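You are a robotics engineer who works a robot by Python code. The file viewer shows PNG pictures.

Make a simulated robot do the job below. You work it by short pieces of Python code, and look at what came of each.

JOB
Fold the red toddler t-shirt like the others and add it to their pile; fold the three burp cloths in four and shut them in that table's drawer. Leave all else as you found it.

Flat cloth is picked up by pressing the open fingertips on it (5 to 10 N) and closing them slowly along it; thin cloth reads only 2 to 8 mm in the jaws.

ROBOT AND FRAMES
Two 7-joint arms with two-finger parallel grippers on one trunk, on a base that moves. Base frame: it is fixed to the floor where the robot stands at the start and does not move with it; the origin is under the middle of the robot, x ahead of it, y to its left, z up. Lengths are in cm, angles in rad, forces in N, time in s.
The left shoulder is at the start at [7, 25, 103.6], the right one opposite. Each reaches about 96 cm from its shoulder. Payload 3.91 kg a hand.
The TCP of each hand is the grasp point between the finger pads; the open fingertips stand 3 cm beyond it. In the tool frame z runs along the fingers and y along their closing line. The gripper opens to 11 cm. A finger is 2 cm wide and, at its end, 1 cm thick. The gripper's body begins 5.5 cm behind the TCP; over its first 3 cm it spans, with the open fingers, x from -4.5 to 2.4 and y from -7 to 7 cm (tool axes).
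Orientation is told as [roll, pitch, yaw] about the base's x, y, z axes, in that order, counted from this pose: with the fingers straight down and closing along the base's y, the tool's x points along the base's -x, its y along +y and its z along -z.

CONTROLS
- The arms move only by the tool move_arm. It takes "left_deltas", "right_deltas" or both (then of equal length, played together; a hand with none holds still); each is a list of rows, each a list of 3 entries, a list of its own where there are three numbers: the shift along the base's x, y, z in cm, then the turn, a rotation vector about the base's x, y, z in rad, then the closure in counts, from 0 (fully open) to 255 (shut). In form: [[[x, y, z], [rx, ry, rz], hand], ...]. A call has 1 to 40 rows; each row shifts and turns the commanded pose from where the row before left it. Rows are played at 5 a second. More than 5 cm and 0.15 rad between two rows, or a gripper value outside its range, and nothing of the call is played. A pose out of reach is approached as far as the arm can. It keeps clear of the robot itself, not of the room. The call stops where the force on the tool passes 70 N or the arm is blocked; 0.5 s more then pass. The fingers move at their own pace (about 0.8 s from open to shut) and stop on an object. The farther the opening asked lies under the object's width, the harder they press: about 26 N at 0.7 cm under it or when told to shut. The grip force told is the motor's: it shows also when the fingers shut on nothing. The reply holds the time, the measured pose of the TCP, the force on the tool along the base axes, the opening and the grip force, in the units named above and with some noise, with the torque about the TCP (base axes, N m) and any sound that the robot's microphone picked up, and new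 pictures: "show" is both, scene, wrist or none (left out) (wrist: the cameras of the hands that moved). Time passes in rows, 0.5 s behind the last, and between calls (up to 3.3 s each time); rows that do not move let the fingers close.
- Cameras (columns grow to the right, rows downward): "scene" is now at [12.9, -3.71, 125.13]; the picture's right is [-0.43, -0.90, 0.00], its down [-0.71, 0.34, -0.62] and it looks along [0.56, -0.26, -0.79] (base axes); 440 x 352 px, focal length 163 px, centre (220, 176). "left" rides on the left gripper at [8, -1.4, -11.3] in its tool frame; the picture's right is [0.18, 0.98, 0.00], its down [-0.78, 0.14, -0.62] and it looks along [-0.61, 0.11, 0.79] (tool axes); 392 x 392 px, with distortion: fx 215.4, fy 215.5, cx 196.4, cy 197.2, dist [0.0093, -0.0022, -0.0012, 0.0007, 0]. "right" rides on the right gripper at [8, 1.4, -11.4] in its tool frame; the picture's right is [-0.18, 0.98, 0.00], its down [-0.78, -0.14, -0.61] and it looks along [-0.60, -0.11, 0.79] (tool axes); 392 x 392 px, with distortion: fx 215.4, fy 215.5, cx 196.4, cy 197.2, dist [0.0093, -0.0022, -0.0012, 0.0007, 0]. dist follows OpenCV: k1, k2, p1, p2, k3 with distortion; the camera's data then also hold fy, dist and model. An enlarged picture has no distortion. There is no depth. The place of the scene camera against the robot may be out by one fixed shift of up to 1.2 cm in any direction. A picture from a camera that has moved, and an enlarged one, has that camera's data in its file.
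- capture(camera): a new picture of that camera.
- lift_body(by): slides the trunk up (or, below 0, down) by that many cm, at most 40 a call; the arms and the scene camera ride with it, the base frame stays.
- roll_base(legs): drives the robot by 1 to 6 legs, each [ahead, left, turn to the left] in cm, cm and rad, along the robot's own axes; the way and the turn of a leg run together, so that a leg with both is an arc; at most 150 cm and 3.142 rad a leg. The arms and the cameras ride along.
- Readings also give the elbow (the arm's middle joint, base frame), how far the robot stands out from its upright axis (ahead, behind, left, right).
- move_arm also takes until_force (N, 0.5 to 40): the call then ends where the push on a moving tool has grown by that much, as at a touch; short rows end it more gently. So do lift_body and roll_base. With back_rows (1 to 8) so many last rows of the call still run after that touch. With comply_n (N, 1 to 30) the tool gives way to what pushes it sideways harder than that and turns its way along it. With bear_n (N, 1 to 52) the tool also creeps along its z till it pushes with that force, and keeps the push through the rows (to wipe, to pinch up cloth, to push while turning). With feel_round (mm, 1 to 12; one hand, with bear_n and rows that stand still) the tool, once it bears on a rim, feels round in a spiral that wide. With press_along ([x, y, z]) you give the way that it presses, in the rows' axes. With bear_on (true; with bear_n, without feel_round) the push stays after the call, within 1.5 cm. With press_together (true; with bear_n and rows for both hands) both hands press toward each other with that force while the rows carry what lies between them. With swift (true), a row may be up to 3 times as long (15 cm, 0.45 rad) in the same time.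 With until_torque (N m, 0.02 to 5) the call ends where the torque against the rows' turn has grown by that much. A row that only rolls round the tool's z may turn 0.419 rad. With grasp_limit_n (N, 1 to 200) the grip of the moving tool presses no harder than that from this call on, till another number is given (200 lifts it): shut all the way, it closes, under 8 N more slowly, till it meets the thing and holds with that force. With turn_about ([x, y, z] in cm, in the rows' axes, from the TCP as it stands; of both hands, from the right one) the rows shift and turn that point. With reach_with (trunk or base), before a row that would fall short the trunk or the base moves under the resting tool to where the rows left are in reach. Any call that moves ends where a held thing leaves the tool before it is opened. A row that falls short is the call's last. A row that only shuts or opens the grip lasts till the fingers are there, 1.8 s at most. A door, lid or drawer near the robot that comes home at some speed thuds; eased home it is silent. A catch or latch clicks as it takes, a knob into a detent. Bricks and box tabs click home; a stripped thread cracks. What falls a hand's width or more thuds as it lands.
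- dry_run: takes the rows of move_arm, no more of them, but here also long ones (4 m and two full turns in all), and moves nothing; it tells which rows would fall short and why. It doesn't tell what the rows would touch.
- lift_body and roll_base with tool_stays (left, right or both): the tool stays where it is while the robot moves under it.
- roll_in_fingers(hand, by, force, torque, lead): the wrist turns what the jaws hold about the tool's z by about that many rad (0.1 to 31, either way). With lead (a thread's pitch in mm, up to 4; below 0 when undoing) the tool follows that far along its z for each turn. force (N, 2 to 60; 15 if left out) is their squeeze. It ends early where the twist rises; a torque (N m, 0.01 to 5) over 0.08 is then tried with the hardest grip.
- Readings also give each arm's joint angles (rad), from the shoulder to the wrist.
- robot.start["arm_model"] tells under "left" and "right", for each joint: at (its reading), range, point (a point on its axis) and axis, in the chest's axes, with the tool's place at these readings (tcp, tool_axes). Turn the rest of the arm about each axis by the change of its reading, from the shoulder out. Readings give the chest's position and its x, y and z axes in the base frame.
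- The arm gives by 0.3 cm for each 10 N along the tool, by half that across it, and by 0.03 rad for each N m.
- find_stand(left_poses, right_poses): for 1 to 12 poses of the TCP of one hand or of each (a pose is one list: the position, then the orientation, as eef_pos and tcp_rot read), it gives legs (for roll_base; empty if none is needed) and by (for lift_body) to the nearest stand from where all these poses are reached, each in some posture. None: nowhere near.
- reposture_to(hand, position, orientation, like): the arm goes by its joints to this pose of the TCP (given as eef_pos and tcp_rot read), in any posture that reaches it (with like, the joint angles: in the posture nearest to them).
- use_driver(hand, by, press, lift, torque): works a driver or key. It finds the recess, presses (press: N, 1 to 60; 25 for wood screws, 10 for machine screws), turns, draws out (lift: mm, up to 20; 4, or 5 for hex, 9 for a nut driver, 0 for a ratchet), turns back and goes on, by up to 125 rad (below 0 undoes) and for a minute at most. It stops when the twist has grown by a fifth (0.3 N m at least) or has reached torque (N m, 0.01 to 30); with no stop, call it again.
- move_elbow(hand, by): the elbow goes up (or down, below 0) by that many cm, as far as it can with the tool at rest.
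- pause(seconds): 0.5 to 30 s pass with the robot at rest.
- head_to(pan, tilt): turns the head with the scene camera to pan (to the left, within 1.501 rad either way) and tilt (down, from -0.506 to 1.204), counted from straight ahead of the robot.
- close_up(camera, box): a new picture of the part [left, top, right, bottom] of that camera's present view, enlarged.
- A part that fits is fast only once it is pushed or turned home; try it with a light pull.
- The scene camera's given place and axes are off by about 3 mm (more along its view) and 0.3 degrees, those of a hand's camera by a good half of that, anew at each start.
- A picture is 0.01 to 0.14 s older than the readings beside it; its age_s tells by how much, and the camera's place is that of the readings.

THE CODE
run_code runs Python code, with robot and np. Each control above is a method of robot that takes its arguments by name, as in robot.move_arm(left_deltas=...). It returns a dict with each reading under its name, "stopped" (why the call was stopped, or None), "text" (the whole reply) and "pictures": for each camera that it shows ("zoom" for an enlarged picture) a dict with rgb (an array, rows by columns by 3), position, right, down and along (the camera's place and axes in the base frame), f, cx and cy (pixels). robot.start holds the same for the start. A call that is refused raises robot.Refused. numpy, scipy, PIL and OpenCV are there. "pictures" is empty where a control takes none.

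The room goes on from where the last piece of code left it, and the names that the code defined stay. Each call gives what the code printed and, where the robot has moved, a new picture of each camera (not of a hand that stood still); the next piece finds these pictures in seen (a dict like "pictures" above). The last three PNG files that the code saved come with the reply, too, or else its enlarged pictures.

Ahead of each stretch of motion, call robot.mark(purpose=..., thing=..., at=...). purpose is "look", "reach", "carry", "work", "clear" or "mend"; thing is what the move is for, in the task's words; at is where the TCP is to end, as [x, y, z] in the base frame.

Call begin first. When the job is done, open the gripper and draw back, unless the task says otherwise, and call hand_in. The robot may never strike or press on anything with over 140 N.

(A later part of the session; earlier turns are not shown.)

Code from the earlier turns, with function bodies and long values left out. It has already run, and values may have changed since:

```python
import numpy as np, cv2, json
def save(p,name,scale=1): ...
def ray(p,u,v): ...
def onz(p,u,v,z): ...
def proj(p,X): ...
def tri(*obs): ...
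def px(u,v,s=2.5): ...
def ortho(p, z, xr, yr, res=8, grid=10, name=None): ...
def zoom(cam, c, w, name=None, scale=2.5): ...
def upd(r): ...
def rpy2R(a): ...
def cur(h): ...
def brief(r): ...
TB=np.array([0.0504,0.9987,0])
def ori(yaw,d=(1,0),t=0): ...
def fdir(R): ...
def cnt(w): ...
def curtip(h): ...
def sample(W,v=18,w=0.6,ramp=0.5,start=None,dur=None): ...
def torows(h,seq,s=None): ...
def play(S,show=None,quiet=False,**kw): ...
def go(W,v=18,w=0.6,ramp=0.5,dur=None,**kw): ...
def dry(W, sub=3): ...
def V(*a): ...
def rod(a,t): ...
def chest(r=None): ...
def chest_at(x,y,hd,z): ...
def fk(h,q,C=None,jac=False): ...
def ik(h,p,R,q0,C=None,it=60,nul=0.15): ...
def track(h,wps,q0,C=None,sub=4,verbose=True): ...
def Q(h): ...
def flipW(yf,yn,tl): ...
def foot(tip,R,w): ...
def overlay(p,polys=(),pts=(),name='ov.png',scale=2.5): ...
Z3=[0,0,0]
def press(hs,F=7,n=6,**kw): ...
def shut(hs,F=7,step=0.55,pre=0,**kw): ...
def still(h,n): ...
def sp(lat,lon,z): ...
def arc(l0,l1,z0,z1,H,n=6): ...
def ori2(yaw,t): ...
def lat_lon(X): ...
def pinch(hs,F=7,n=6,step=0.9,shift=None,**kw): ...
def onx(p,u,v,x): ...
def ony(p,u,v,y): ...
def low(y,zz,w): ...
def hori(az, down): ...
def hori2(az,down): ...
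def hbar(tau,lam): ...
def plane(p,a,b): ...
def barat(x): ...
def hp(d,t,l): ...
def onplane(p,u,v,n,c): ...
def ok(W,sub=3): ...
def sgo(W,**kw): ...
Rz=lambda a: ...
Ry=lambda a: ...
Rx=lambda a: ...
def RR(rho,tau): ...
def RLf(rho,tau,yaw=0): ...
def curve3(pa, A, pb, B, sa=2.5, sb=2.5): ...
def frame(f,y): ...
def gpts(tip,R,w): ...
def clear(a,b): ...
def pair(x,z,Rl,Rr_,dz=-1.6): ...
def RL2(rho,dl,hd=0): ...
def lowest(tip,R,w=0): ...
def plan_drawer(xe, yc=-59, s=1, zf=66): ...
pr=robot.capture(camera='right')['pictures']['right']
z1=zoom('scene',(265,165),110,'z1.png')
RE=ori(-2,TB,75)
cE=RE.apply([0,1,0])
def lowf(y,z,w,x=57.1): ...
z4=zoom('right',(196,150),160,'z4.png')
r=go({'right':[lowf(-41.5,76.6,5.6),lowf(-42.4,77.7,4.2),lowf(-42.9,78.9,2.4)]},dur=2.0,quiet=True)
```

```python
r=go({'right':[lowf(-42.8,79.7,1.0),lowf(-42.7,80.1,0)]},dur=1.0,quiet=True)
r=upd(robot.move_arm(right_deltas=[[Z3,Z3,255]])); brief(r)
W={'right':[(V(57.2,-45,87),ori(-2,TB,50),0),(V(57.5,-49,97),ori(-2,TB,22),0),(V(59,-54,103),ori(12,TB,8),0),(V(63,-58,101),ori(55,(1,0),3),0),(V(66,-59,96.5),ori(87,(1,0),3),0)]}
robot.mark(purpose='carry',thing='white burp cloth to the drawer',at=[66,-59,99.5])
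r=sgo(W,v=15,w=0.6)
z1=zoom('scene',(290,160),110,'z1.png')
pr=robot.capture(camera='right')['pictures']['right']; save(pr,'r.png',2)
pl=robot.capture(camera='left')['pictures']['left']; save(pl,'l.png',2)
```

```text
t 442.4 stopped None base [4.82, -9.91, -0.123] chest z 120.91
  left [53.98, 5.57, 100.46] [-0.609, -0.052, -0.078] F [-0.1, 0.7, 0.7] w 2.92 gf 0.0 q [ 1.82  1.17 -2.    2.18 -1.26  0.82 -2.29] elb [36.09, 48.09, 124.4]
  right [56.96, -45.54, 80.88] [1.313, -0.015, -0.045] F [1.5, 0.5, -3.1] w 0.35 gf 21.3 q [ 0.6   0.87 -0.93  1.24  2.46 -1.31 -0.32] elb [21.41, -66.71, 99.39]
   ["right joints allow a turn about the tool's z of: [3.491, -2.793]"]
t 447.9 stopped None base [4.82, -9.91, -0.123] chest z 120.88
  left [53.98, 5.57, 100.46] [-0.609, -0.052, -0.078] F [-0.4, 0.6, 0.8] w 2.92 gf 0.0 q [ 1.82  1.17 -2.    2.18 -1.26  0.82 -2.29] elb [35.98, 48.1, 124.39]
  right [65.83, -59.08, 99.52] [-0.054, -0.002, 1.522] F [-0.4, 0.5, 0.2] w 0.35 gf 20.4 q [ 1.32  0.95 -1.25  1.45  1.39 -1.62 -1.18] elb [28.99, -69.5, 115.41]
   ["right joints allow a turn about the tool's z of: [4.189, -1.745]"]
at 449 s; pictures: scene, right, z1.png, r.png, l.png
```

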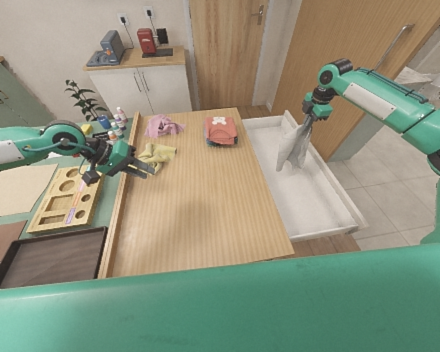

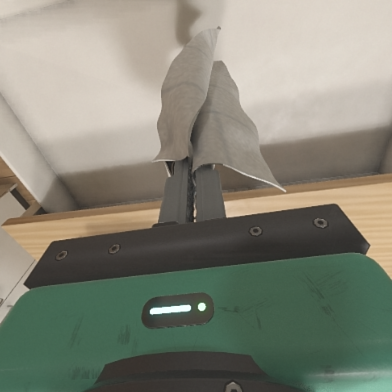

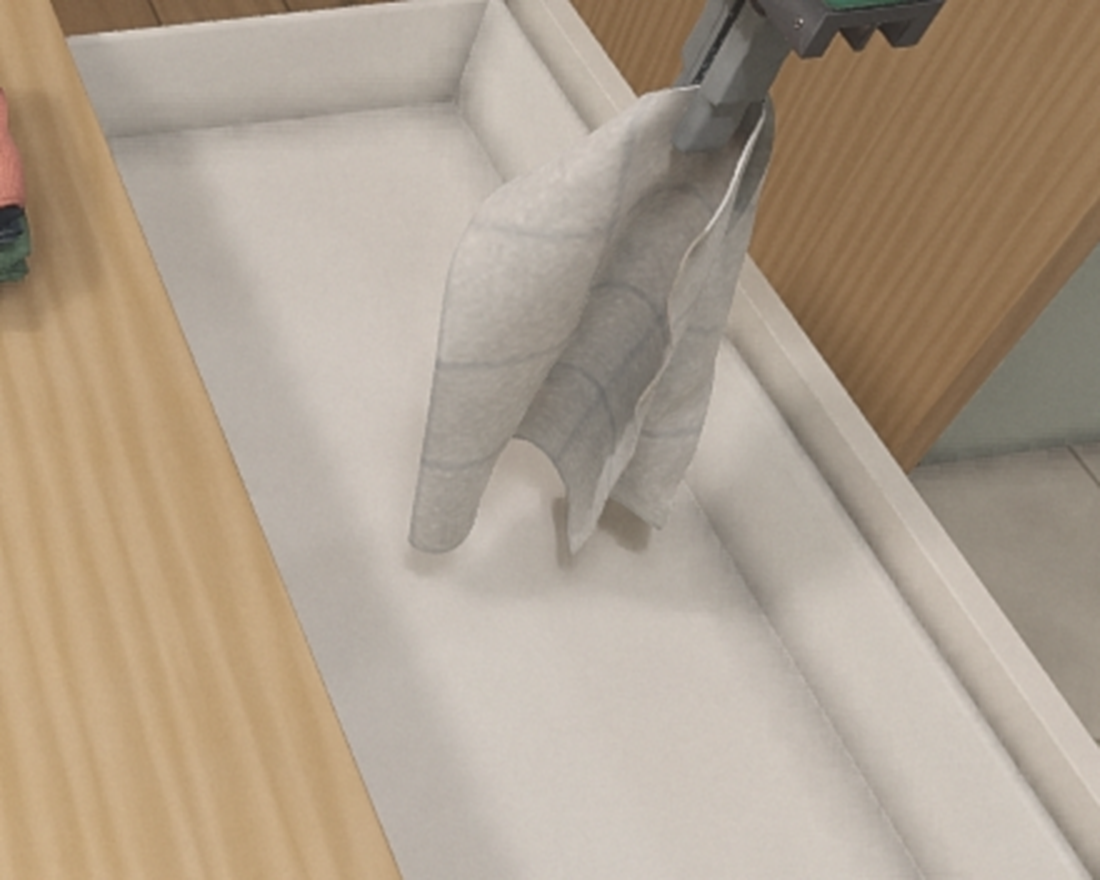

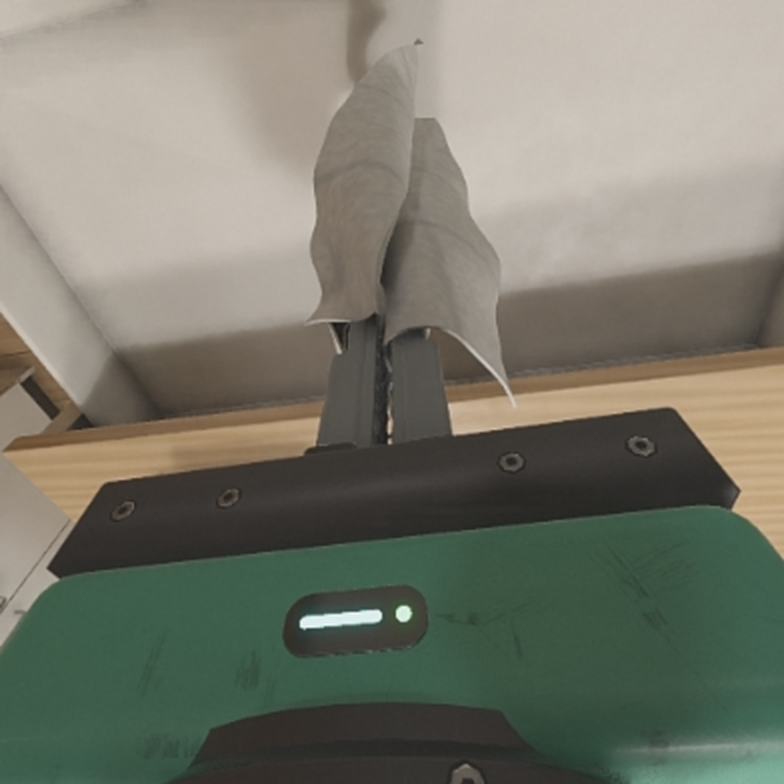

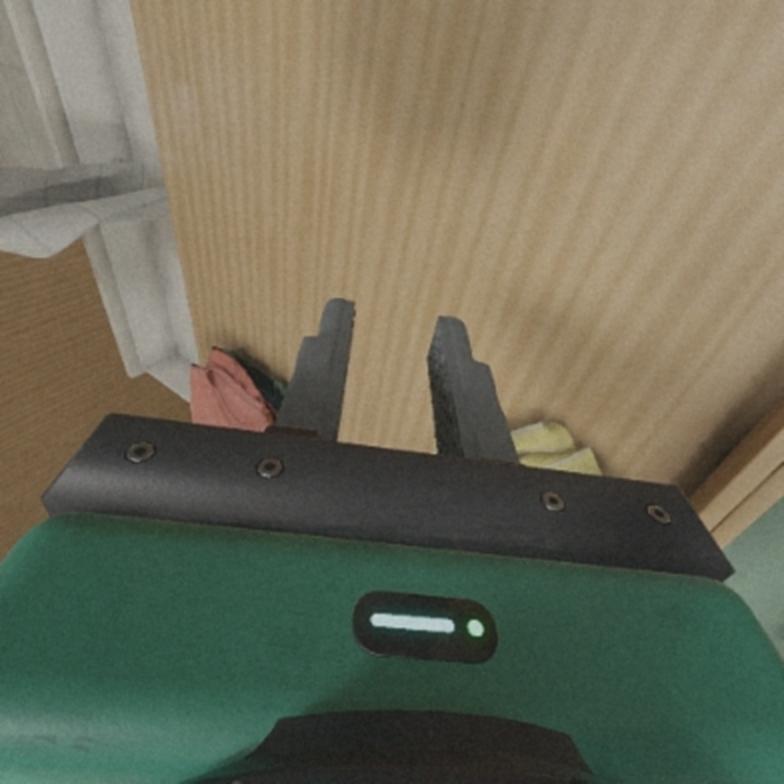

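```python
z1=zoom('scene',(294,143),70,'z1.png')
z4=zoom('right',(200,115),200,'z4.png')
```

```text
at 451 s; pictures: z1.png, z4.png
```

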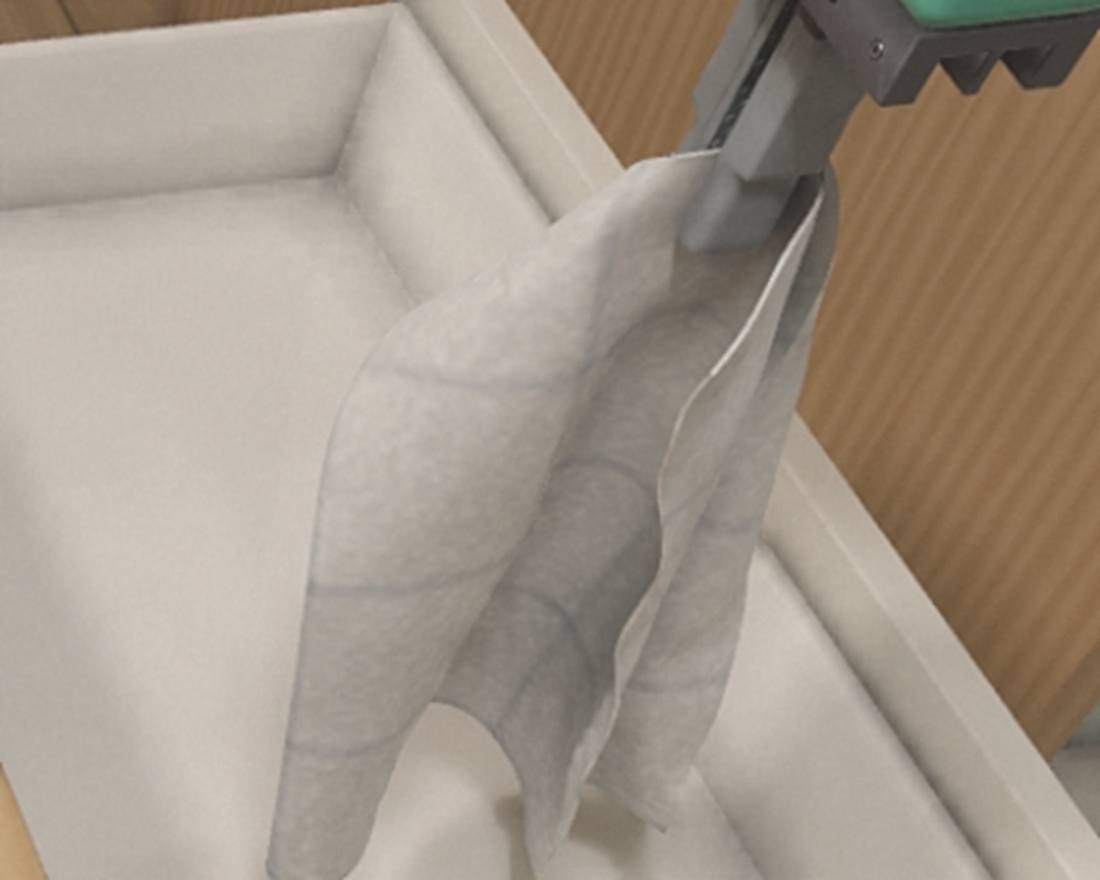

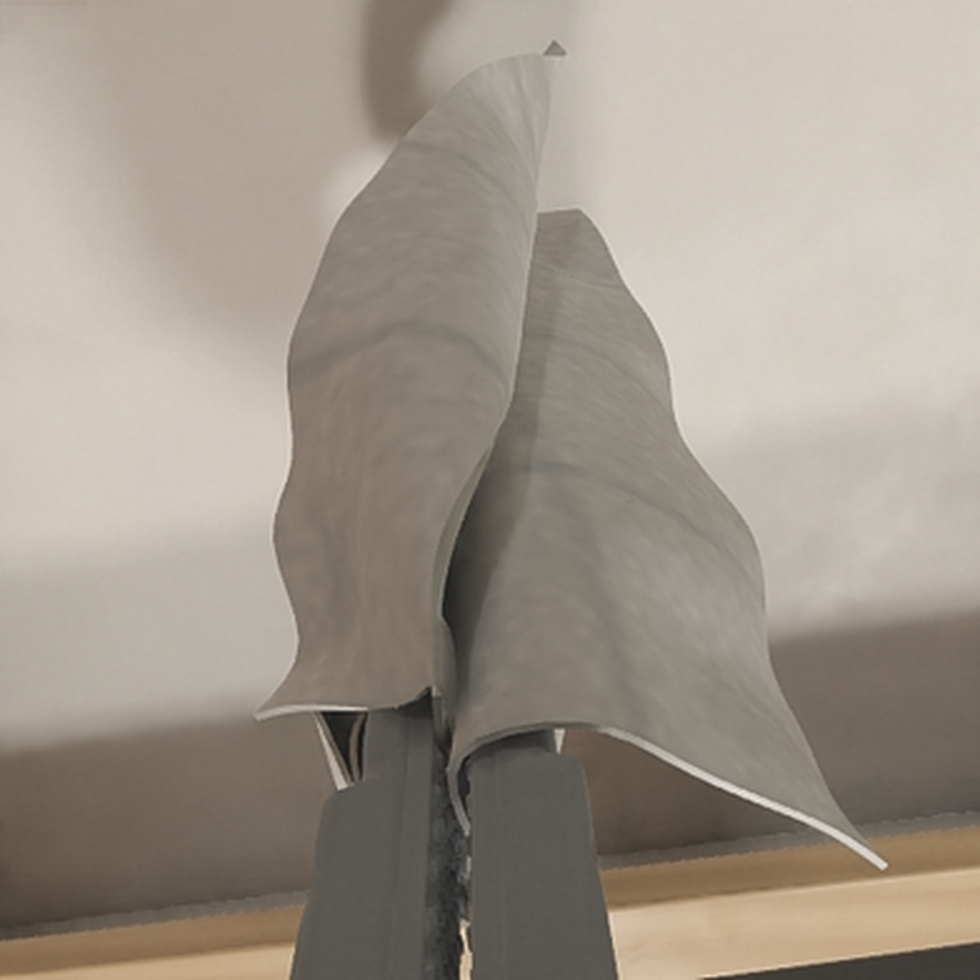

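```python
Dq,e=tri((z1,*px(713,376)),(z4,*px(885,868))); print('D',Dq,e, 'rel',Dq-curtip('right')[0])
_=curve3(z1,[(745,325),(775,275),(805,225)],z4,[(885,868),(830,832),(720,785),(610,732),(540,722),(470,745)])
_=curve3(z1,[(690,405),(665,460),(660,520)],z4,[(885,868),(830,790),(770,670),(763,570),(690,450)])
rel=Dq-curtip('right')[0]
T1=V(58,-24,124); rot=-100
Dp=T1+Rz(rot).apply(rel); print(Dp)
RP=ori(90,(0,-1),55)
robot.mark(purpose='mend',thing='white burp cloth: take it by a corner again',at=[58,-24.5,127])
r=upd(robot.lift_body(by=14))
W={'right':[(V(63,-46,119),ori(50,(1,0),2),0),(T1,ori(87+rot,(0,1),10),0)],
   'left':[(V(55,3,121),ori(40,(0,-1),45),3),(Dp-12*fdir(RP),RP,3)]}
print(clear(W['left'][-1],W['right'][-1]))
r=sgo(W,v=18,w=0.65)
z1=zoom('scene',(215,125),110,'z1.png')
pl=robot.capture(camera='left')['pictures']['left']; save(pl,'l.png',2.5)
pr=robot.capture(camera='right')['pictures']['right']; save(pr,'r.png',2)
```

```text
D [ 59.96 -56.02  97.27] [0.28, 0.28] rel [-6.03  3.06  0.74]
(745, 325) -> [885. 868.] [ 60.3 -56.8  98.3] [0.11, 0.11]
(775, 275) -> [849. 844.] [ 61.1 -57.8  99.1] [0.0, 0.0]
(805, 225) -> [766. 804.] [ 62.2 -59.   99.6] [0.0, 0.0]
(690, 405) -> [793. 716.] [ 61.1 -57.3  94.8] [0.0, 0.0]
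(665, 460) -> [769. 649.] [ 61.1 -57.6  92.7] [0.01, 0.01]
(660, 520) -> [755. 558.] [ 60.9 -58.4  90.4] [0.0, 0.0]
[ 62.06 -18.59 124.74]
9.270338786685786
t 458.1 stopped None base [4.82, -9.91, -0.123] chest z 134.84
  left [62.06, -6.23, 133.4] [-0.004, 0.965, 1.568] F [-0.3, 0.2, 0.6] w 2.92 gf 0.1 q [ 2.06  0.88 -1.94  1.91 -0.63  0.7  -0.83] elb [42.19, 41.01, 146.82]
  right [57.95, -24.54, 127.06] [0.173, 0.039, -0.221] F [-0.4, 0.4, -0.3] w 0.35 gf 20.1 q [ 1.58  0.57 -1.29  1.83  1.72 -1.68  1.38] elb [40.79, -59.5, 135.8]
   ["left joints allow a turn about the tool's z of: [2.443, -4.538]", "right joints allow a turn about the tool's z of: [1.571, -4.363]"]
at 459 s; pictures: scene, right, left, z1.png, l.png, r.png
```

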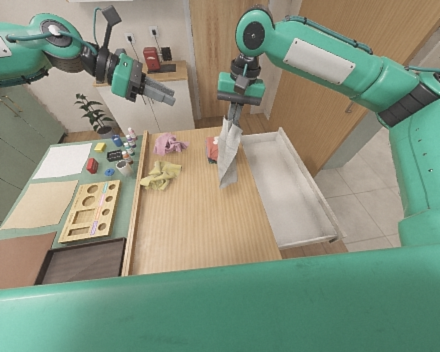

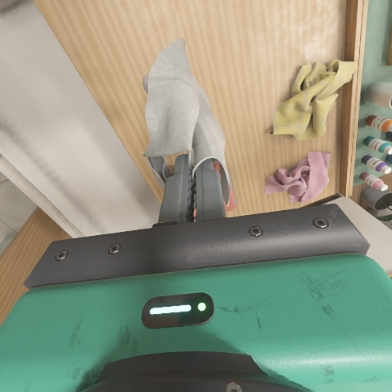

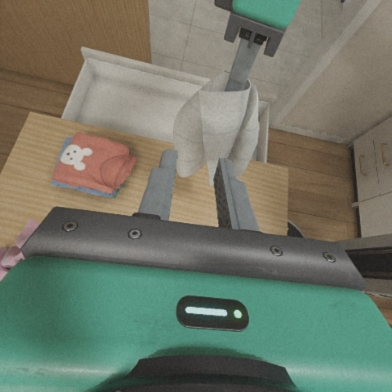

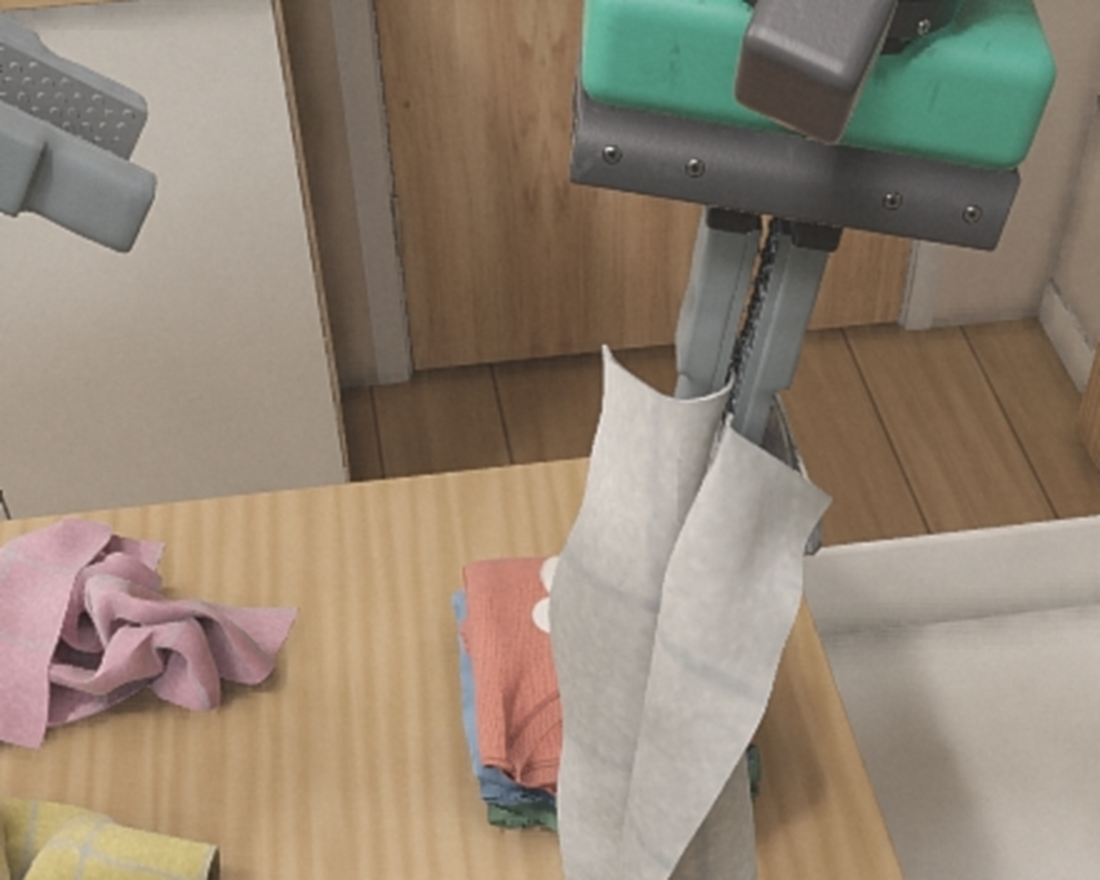

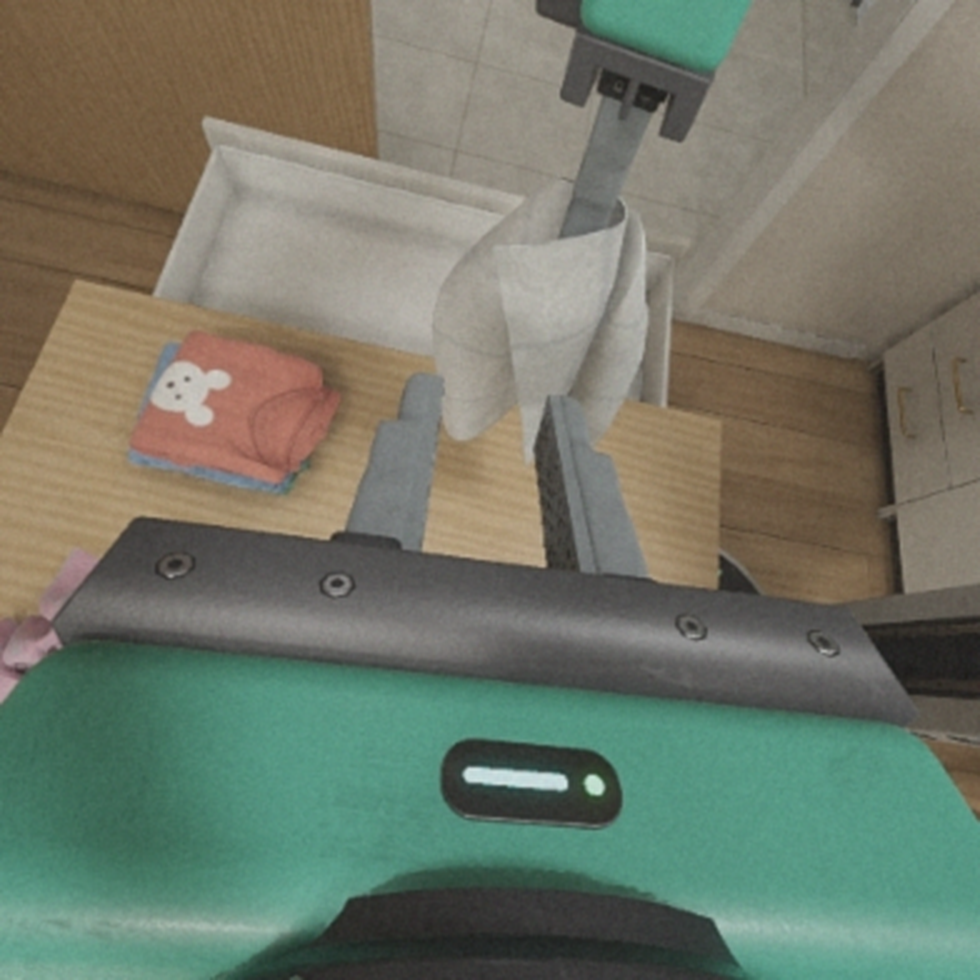

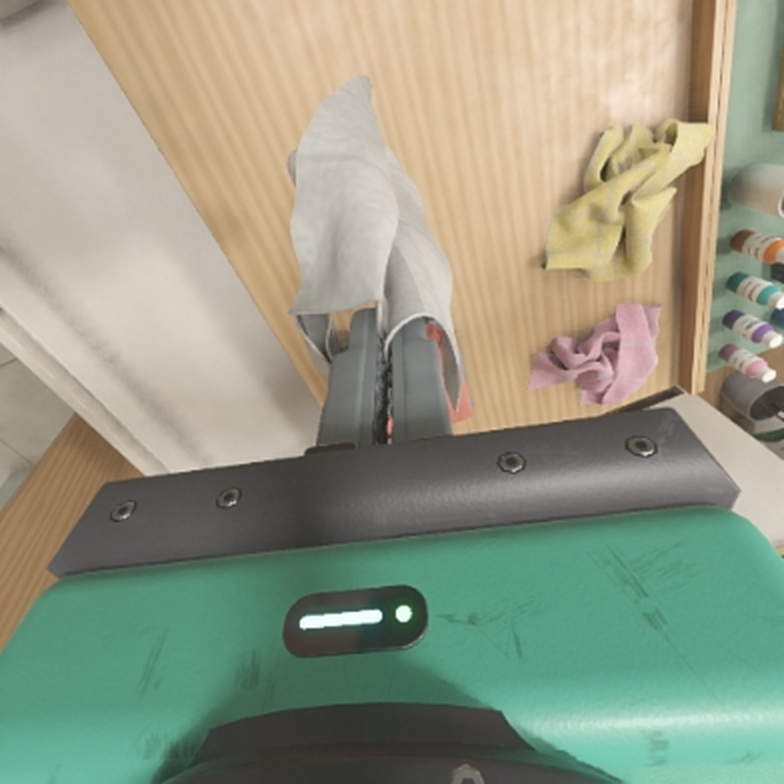

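```python
Dq,e=tri((z1,*px(605,345)),(pl,*px(495,246)),(pr,*px(456,430,2))); print('D',Dq,e)
top=curve3(pl,[(520,245),(555,240),(590,233),(618,225)],pr,[(456,430),(462,385),(452,345),(432,316),(410,316),(390,338)],sb=2)
side=curve3(pl,[(499,280),(507,320),(514,360)],z1,[(605,345),(603,400),(590,470),(565,545),(552,590),(560,720)])
print(curtip('right')[0])
```

```text
D [ 62.71 -22.42 124.57] [0.43, 1.09, 1.09]
(520, 245) -> [457. 366.] [ 60.8 -22.2 123.8] [0.0, 0.0]
(555, 240) -> [451. 343.] [ 59.2 -22.2 124.7] [0.01, 0.01]
(590, 233) -> [432. 316.] [ 57.5 -22.5 125.2] [0.0, 0.0]
(618, 225) -> [432. 316.] [ 56.7 -22.4 126.4] [0.28, 0.28]
(499, 280) -> [594. 451.] [ 61.5 -21.4 121.9] [0.01, 0.01]
(507, 320) -> [572. 524.] [ 60.6 -20.5 119.8] [0.01, 0.01]
(514, 360) -> [553. 608.] [ 59.6 -19.6 117.2] [0.02, 0.02]
[ 57.95 -24.01 124.11]
at 459 s; pictures: none, as the robot has not moved
```

```python
Rr=ori(60,(0.2,1),18); T1=V(58,-24,124)
Dp=T1+Rz(73).apply(V(4.75,2.0,0.3)); print(Dp)
RP=ori(75,(-.26,-.97),53)
print(clear((Dp+2.2*fdir(RP),RP,2.5),(T1,Rr,0)))
W={'right':[(T1,Rr,0)],'left':[(Dp-5*fdir(RP),RP,3)]}
r=sgo(W,v=12,w=0.65)
z1=zoom('scene',(222,115),70,'z1.png')
z3=zoom('left',(196,140),150,'z3.png')
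```

```text
[ 57.48 -18.87 124.3 ]
1.4397638512726114
t 464.5 stopped None base [4.82, -9.91, -0.123] chest z 134.82
  left [59.11, -12.72, 129.1] [0.011, 0.925, 1.316] F [-0.3, 0.5, 0.6] w 2.92 gf 0.0 q [ 1.92  0.72 -1.87  1.85 -0.58  0.78 -1.  ] elb [47.31, 35.39, 145.21]
  right [57.86, -24.9, 126.88] [0.097, -0.299, 1.024] F [0.0, 0.8, -0.5] w 0.35 gf 20.1 q [ 1.49  0.63 -1.19  1.89  1.67 -1.6   0.1 ] elb [39.29, -61.3, 132.8]
   ["left joints allow a turn about the tool's z of: [2.269, -4.712]", "right joints allow a turn about the tool's z of: [2.967, -2.967]"]
at 465 s; pictures: scene, right, left, z1.png, z3.png
```

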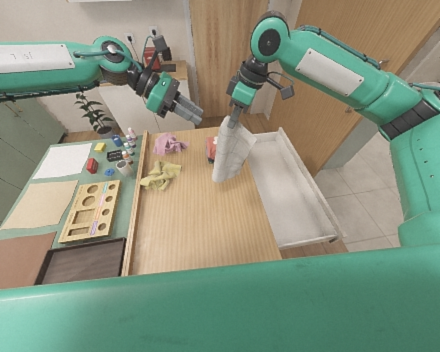

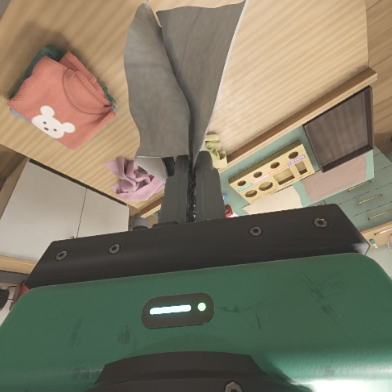

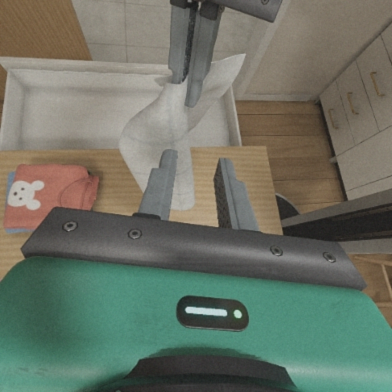

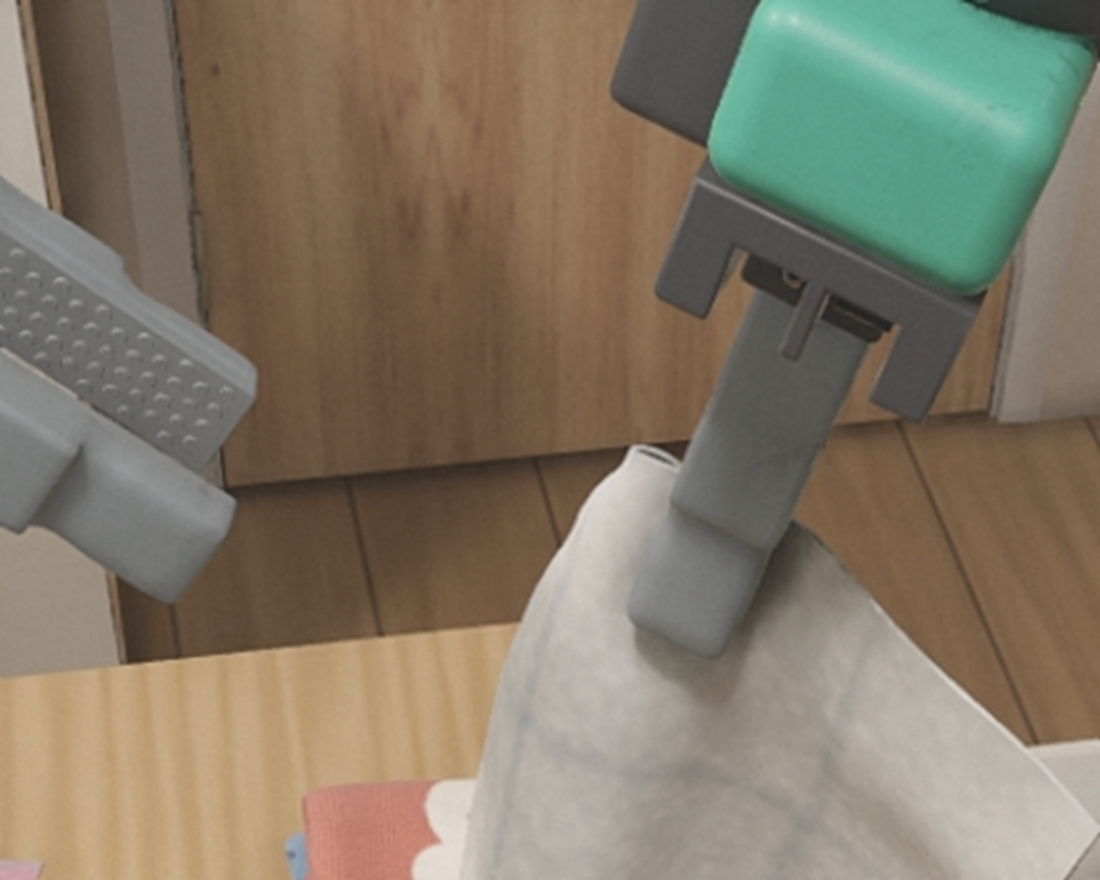

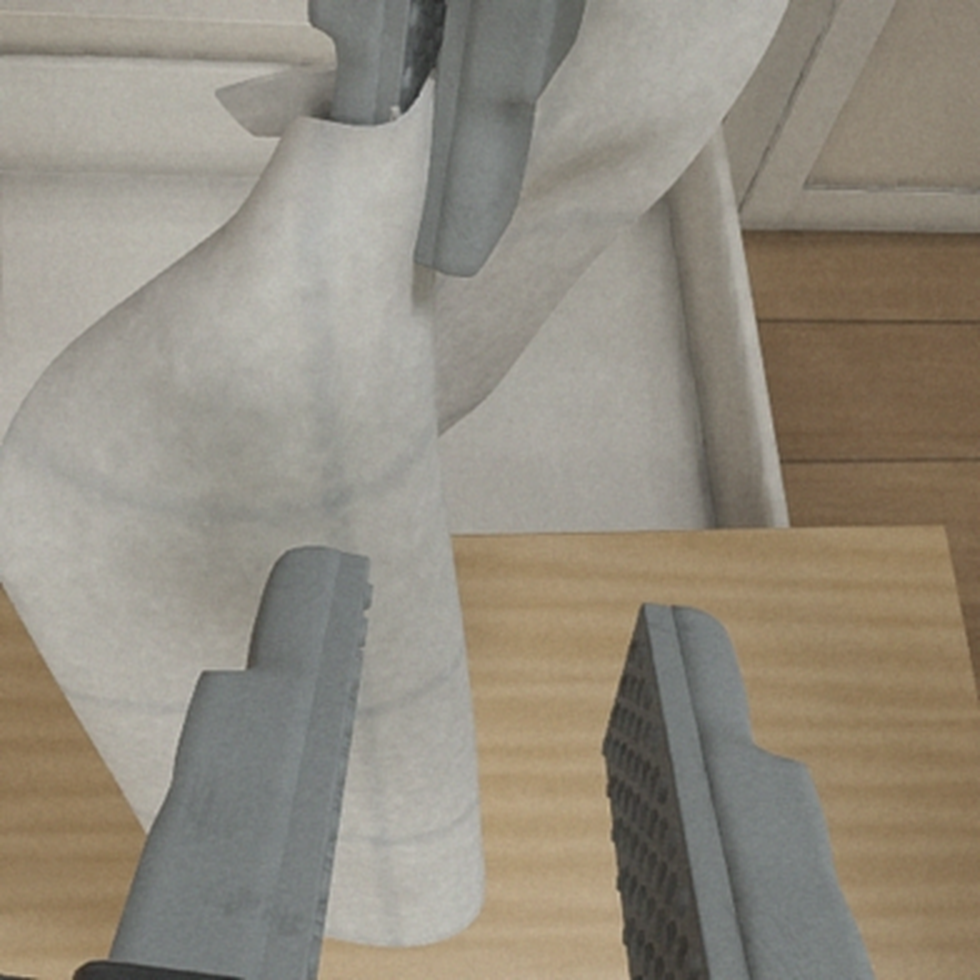

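```python
z1=zoom('scene',(232,148),100,'z1.png')
z3=zoom('left',(185,125),190,'z3.png')
z4=zoom('right',(185,90),190,'z4.png')
```

```text
at 466 s; pictures: z1.png, z3.png, z4.png
```

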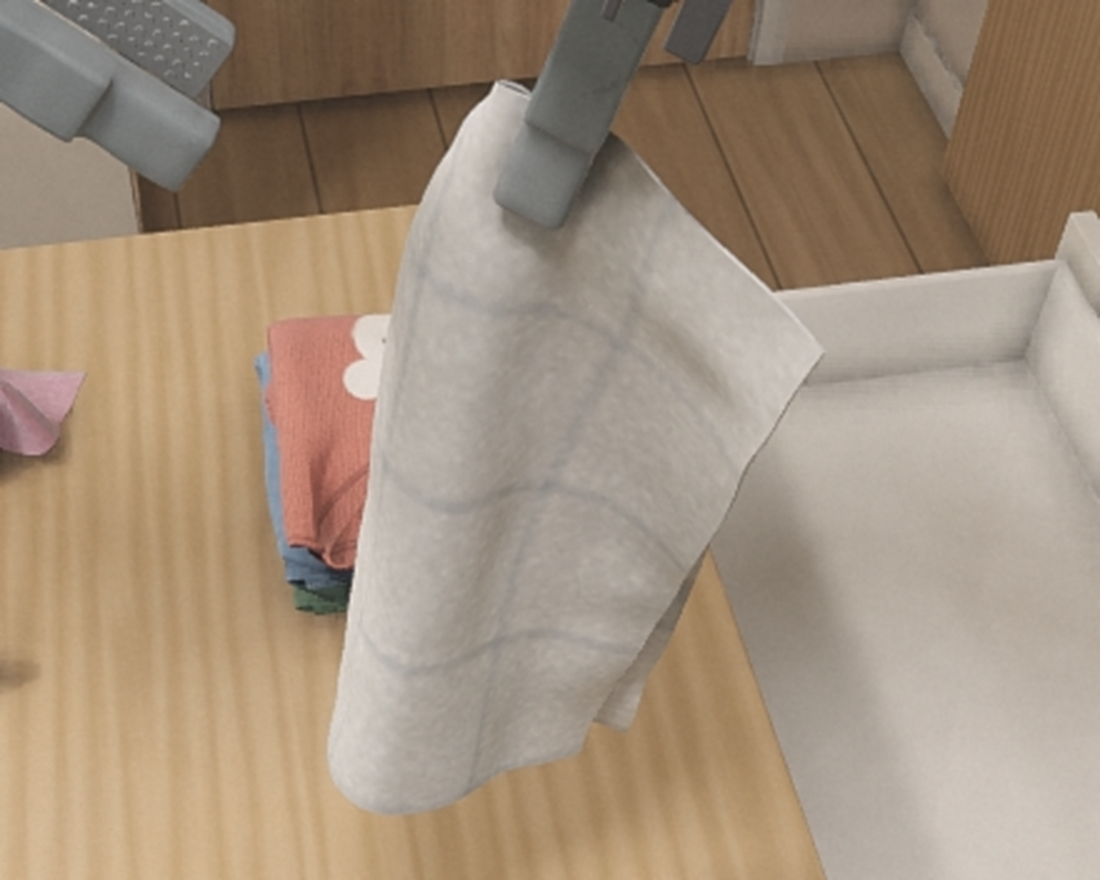

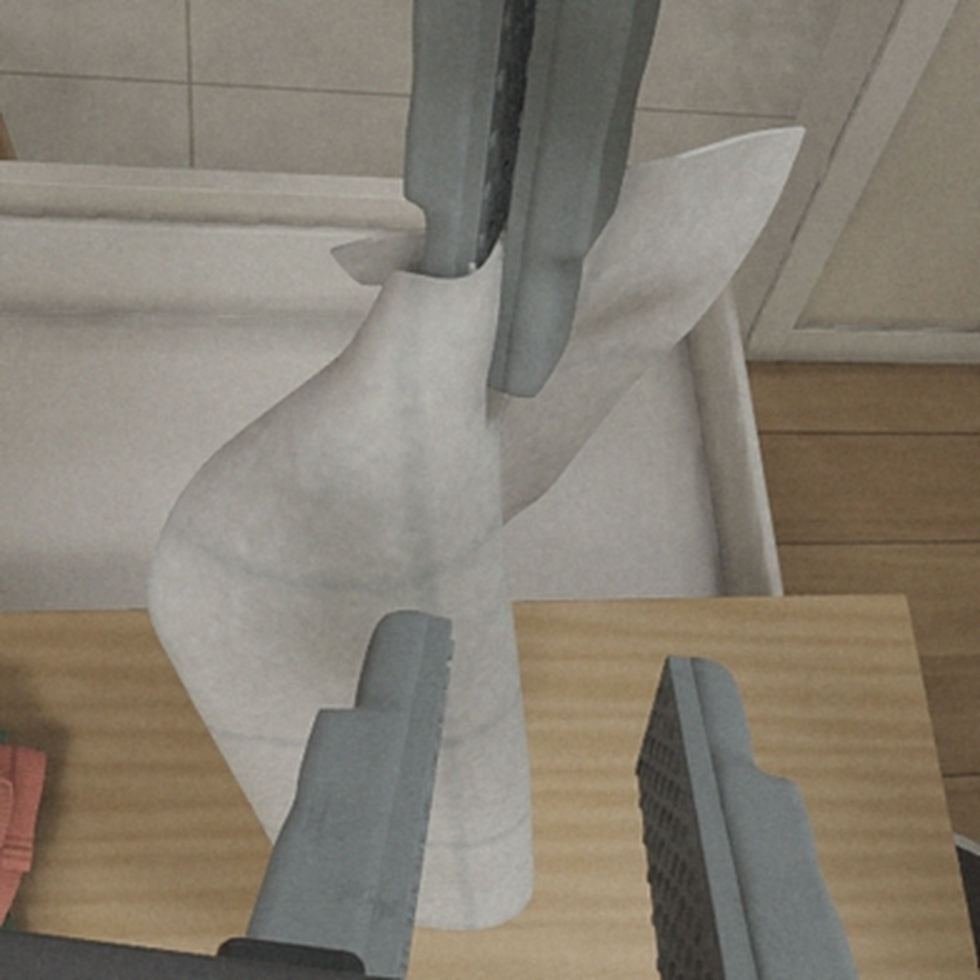

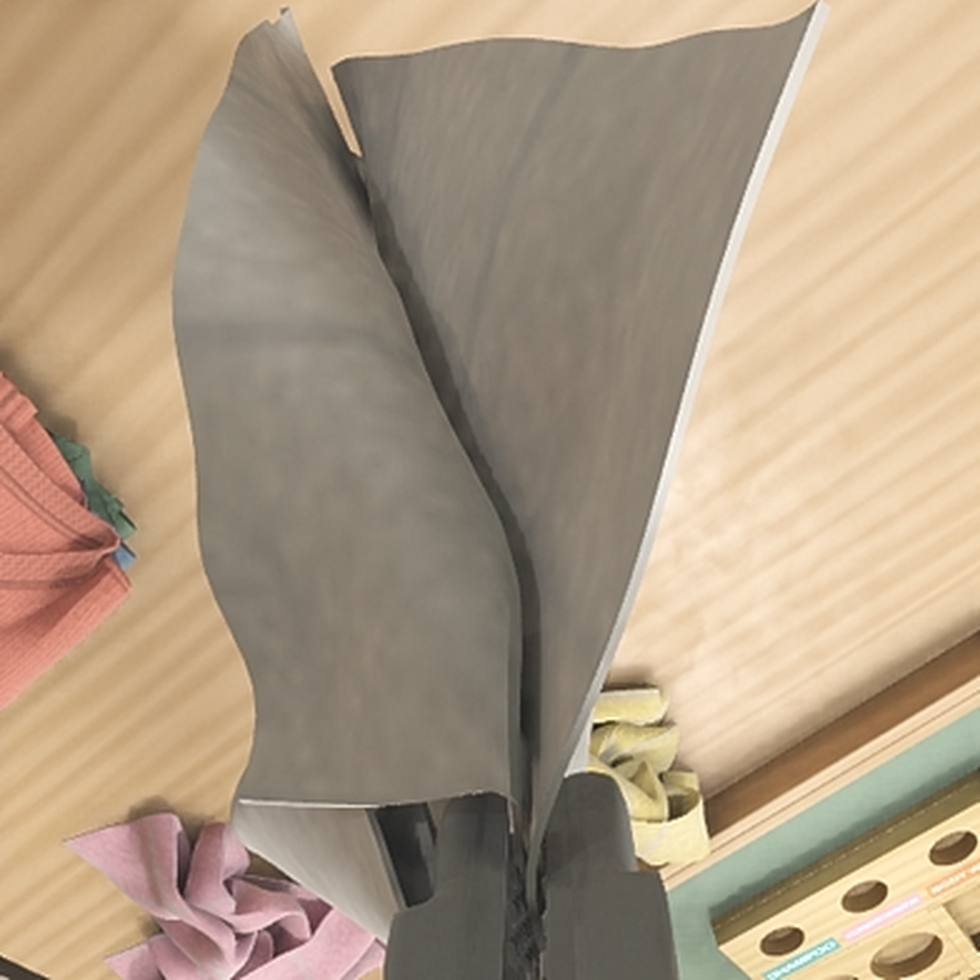

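```python
Dq,e=tri((z1,*px(824,352)),(z3,*px(804,128)),(z4,*px(822,3))); print('D',Dq,e)
top=curve3(z1,[(790,310),(740,262),(680,203)],z4,[(822,3),(760,160),(700,370),(640,560),(585,730)])
side=curve3(z1,[(790,400),(745,470)],z3,[(804,128),(780,200),(735,270),(690,335),(610,420)])
t0,R0_=curtip('right'); rot=-112; T1=V(62,-27,124)
Dp=T1+Rz(rot).apply(Dq-t0); u=Rz(rot).apply(top[1]-Dq); v=Rz(rot).apply(side[0]-Dq); u/=np.linalg.norm(u); v/=np.linalg.norm(v)
n=np.cross(u,v); n/=np.linalg.norm(n); print(Dp,u,v,n)
f=u*np.cos(.25)+v*np.sin(.25)
RP=frame(f,n if n[0]<0 else -n); print(fdir(RP),RP.apply([-1,0,0]))
Rr=Rz(rot)*R0_
print(clear((Dp+2.2*fdir(RP),RP,2.5),(T1,Rr,0)))
W={'right':[(V(61,-27,124),Rz(rot/2)*R0_,0),(T1,Rr,0)],'left':[(V(54,-9,125),None,3),(Dp-7*fdir(RP),RP,3)]}
print([clear((a[0],a[1] or curtip('left')[1],3),b) for a,b in zip(W['left'],W['right'])], ok(W))
```

```text
D [ 50.23 -29.6  123.86] [0.47, 0.54, 0.21]
(790, 310) -> [758. 167.] [ 51.5 -29.4 124.7] [0.01, 0.01]
(740, 262) -> [688. 409.] [ 52.9 -28.4 125.2] [0.01, 0.01]
(680, 203) -> [610. 654.] [ 54.9 -27.3 125.8] [0.01, 0.01]
(790, 400) -> [795. 155.] [ 49.9 -29.1 123. ] [0.01, 0.01]
(745, 470) -> [729. 279.] [ 50.6 -28.6 119.8] [0.01, 0.01]
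[ 59.74 -17.64 123.83] [ 0.02 -0.91  0.41] [ 0.53  0.09 -0.85] [0.81 0.26 0.53]
[ 0.17 -0.96  0.21] [-0.56  0.08  0.82]
5.415044315207916
[np.float64(12.539111279647017), np.float64(10.73236098476687)] True
at 466 s; pictures: scene
```

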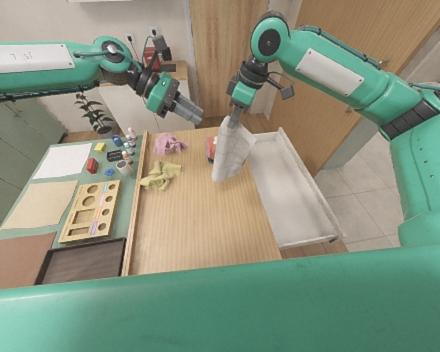

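```python
f=u*np.cos(.45)+v*np.sin(.45); RP=frame(f,V(-.92,-.28,-.3)); print(fdir(RP),clear((Dp+2.2*fdir(RP),RP,2.5),(T1,Rr,0)))
W['left'][-1]=(Dp-7*fdir(RP),RP,3)
r=sgo(W,v=12,w=0.6)
z1=zoom('scene',(215,115),80,'z1.png')
z3=zoom('left',(196,140),150,'z3.png')
pr=robot.capture(camera='right')['pictures']['right']; save(pr,'r.png',2)
```

```text
[ 0.3  -0.95  0.  ] 5.3408649363772875
t 470.6 stopped None base [4.82, -9.9, -0.123] chest z 134.85
  left [56.66, -8.1, 123.76] [-1.578, 1.265, 0.307] F [-0.1, 0.4, 0.9] w 2.92 gf 0.0 q [ 1.1   1.03 -1.37  2.24 -0.76 -0.05 -1.44] elb [38.59, 45.08, 125.19]
  right [61.24, -26.43, 126.91] [0.098, -0.3, -0.929] F [0.2, -0.3, 0.1] w 0.35 gf 20.5 q [ 1.7   0.5  -1.46  1.85  1.42 -1.78  2.1 ] elb [42.08, -57.09, 139.9]
   ["left joints allow a turn about the tool's z of: [2.269, -6.283]", "right joints allow a turn about the tool's z of: [0.873, -5.061]"]
at 471 s; pictures: scene, right, left, z1.png, z3.png, r.png
```

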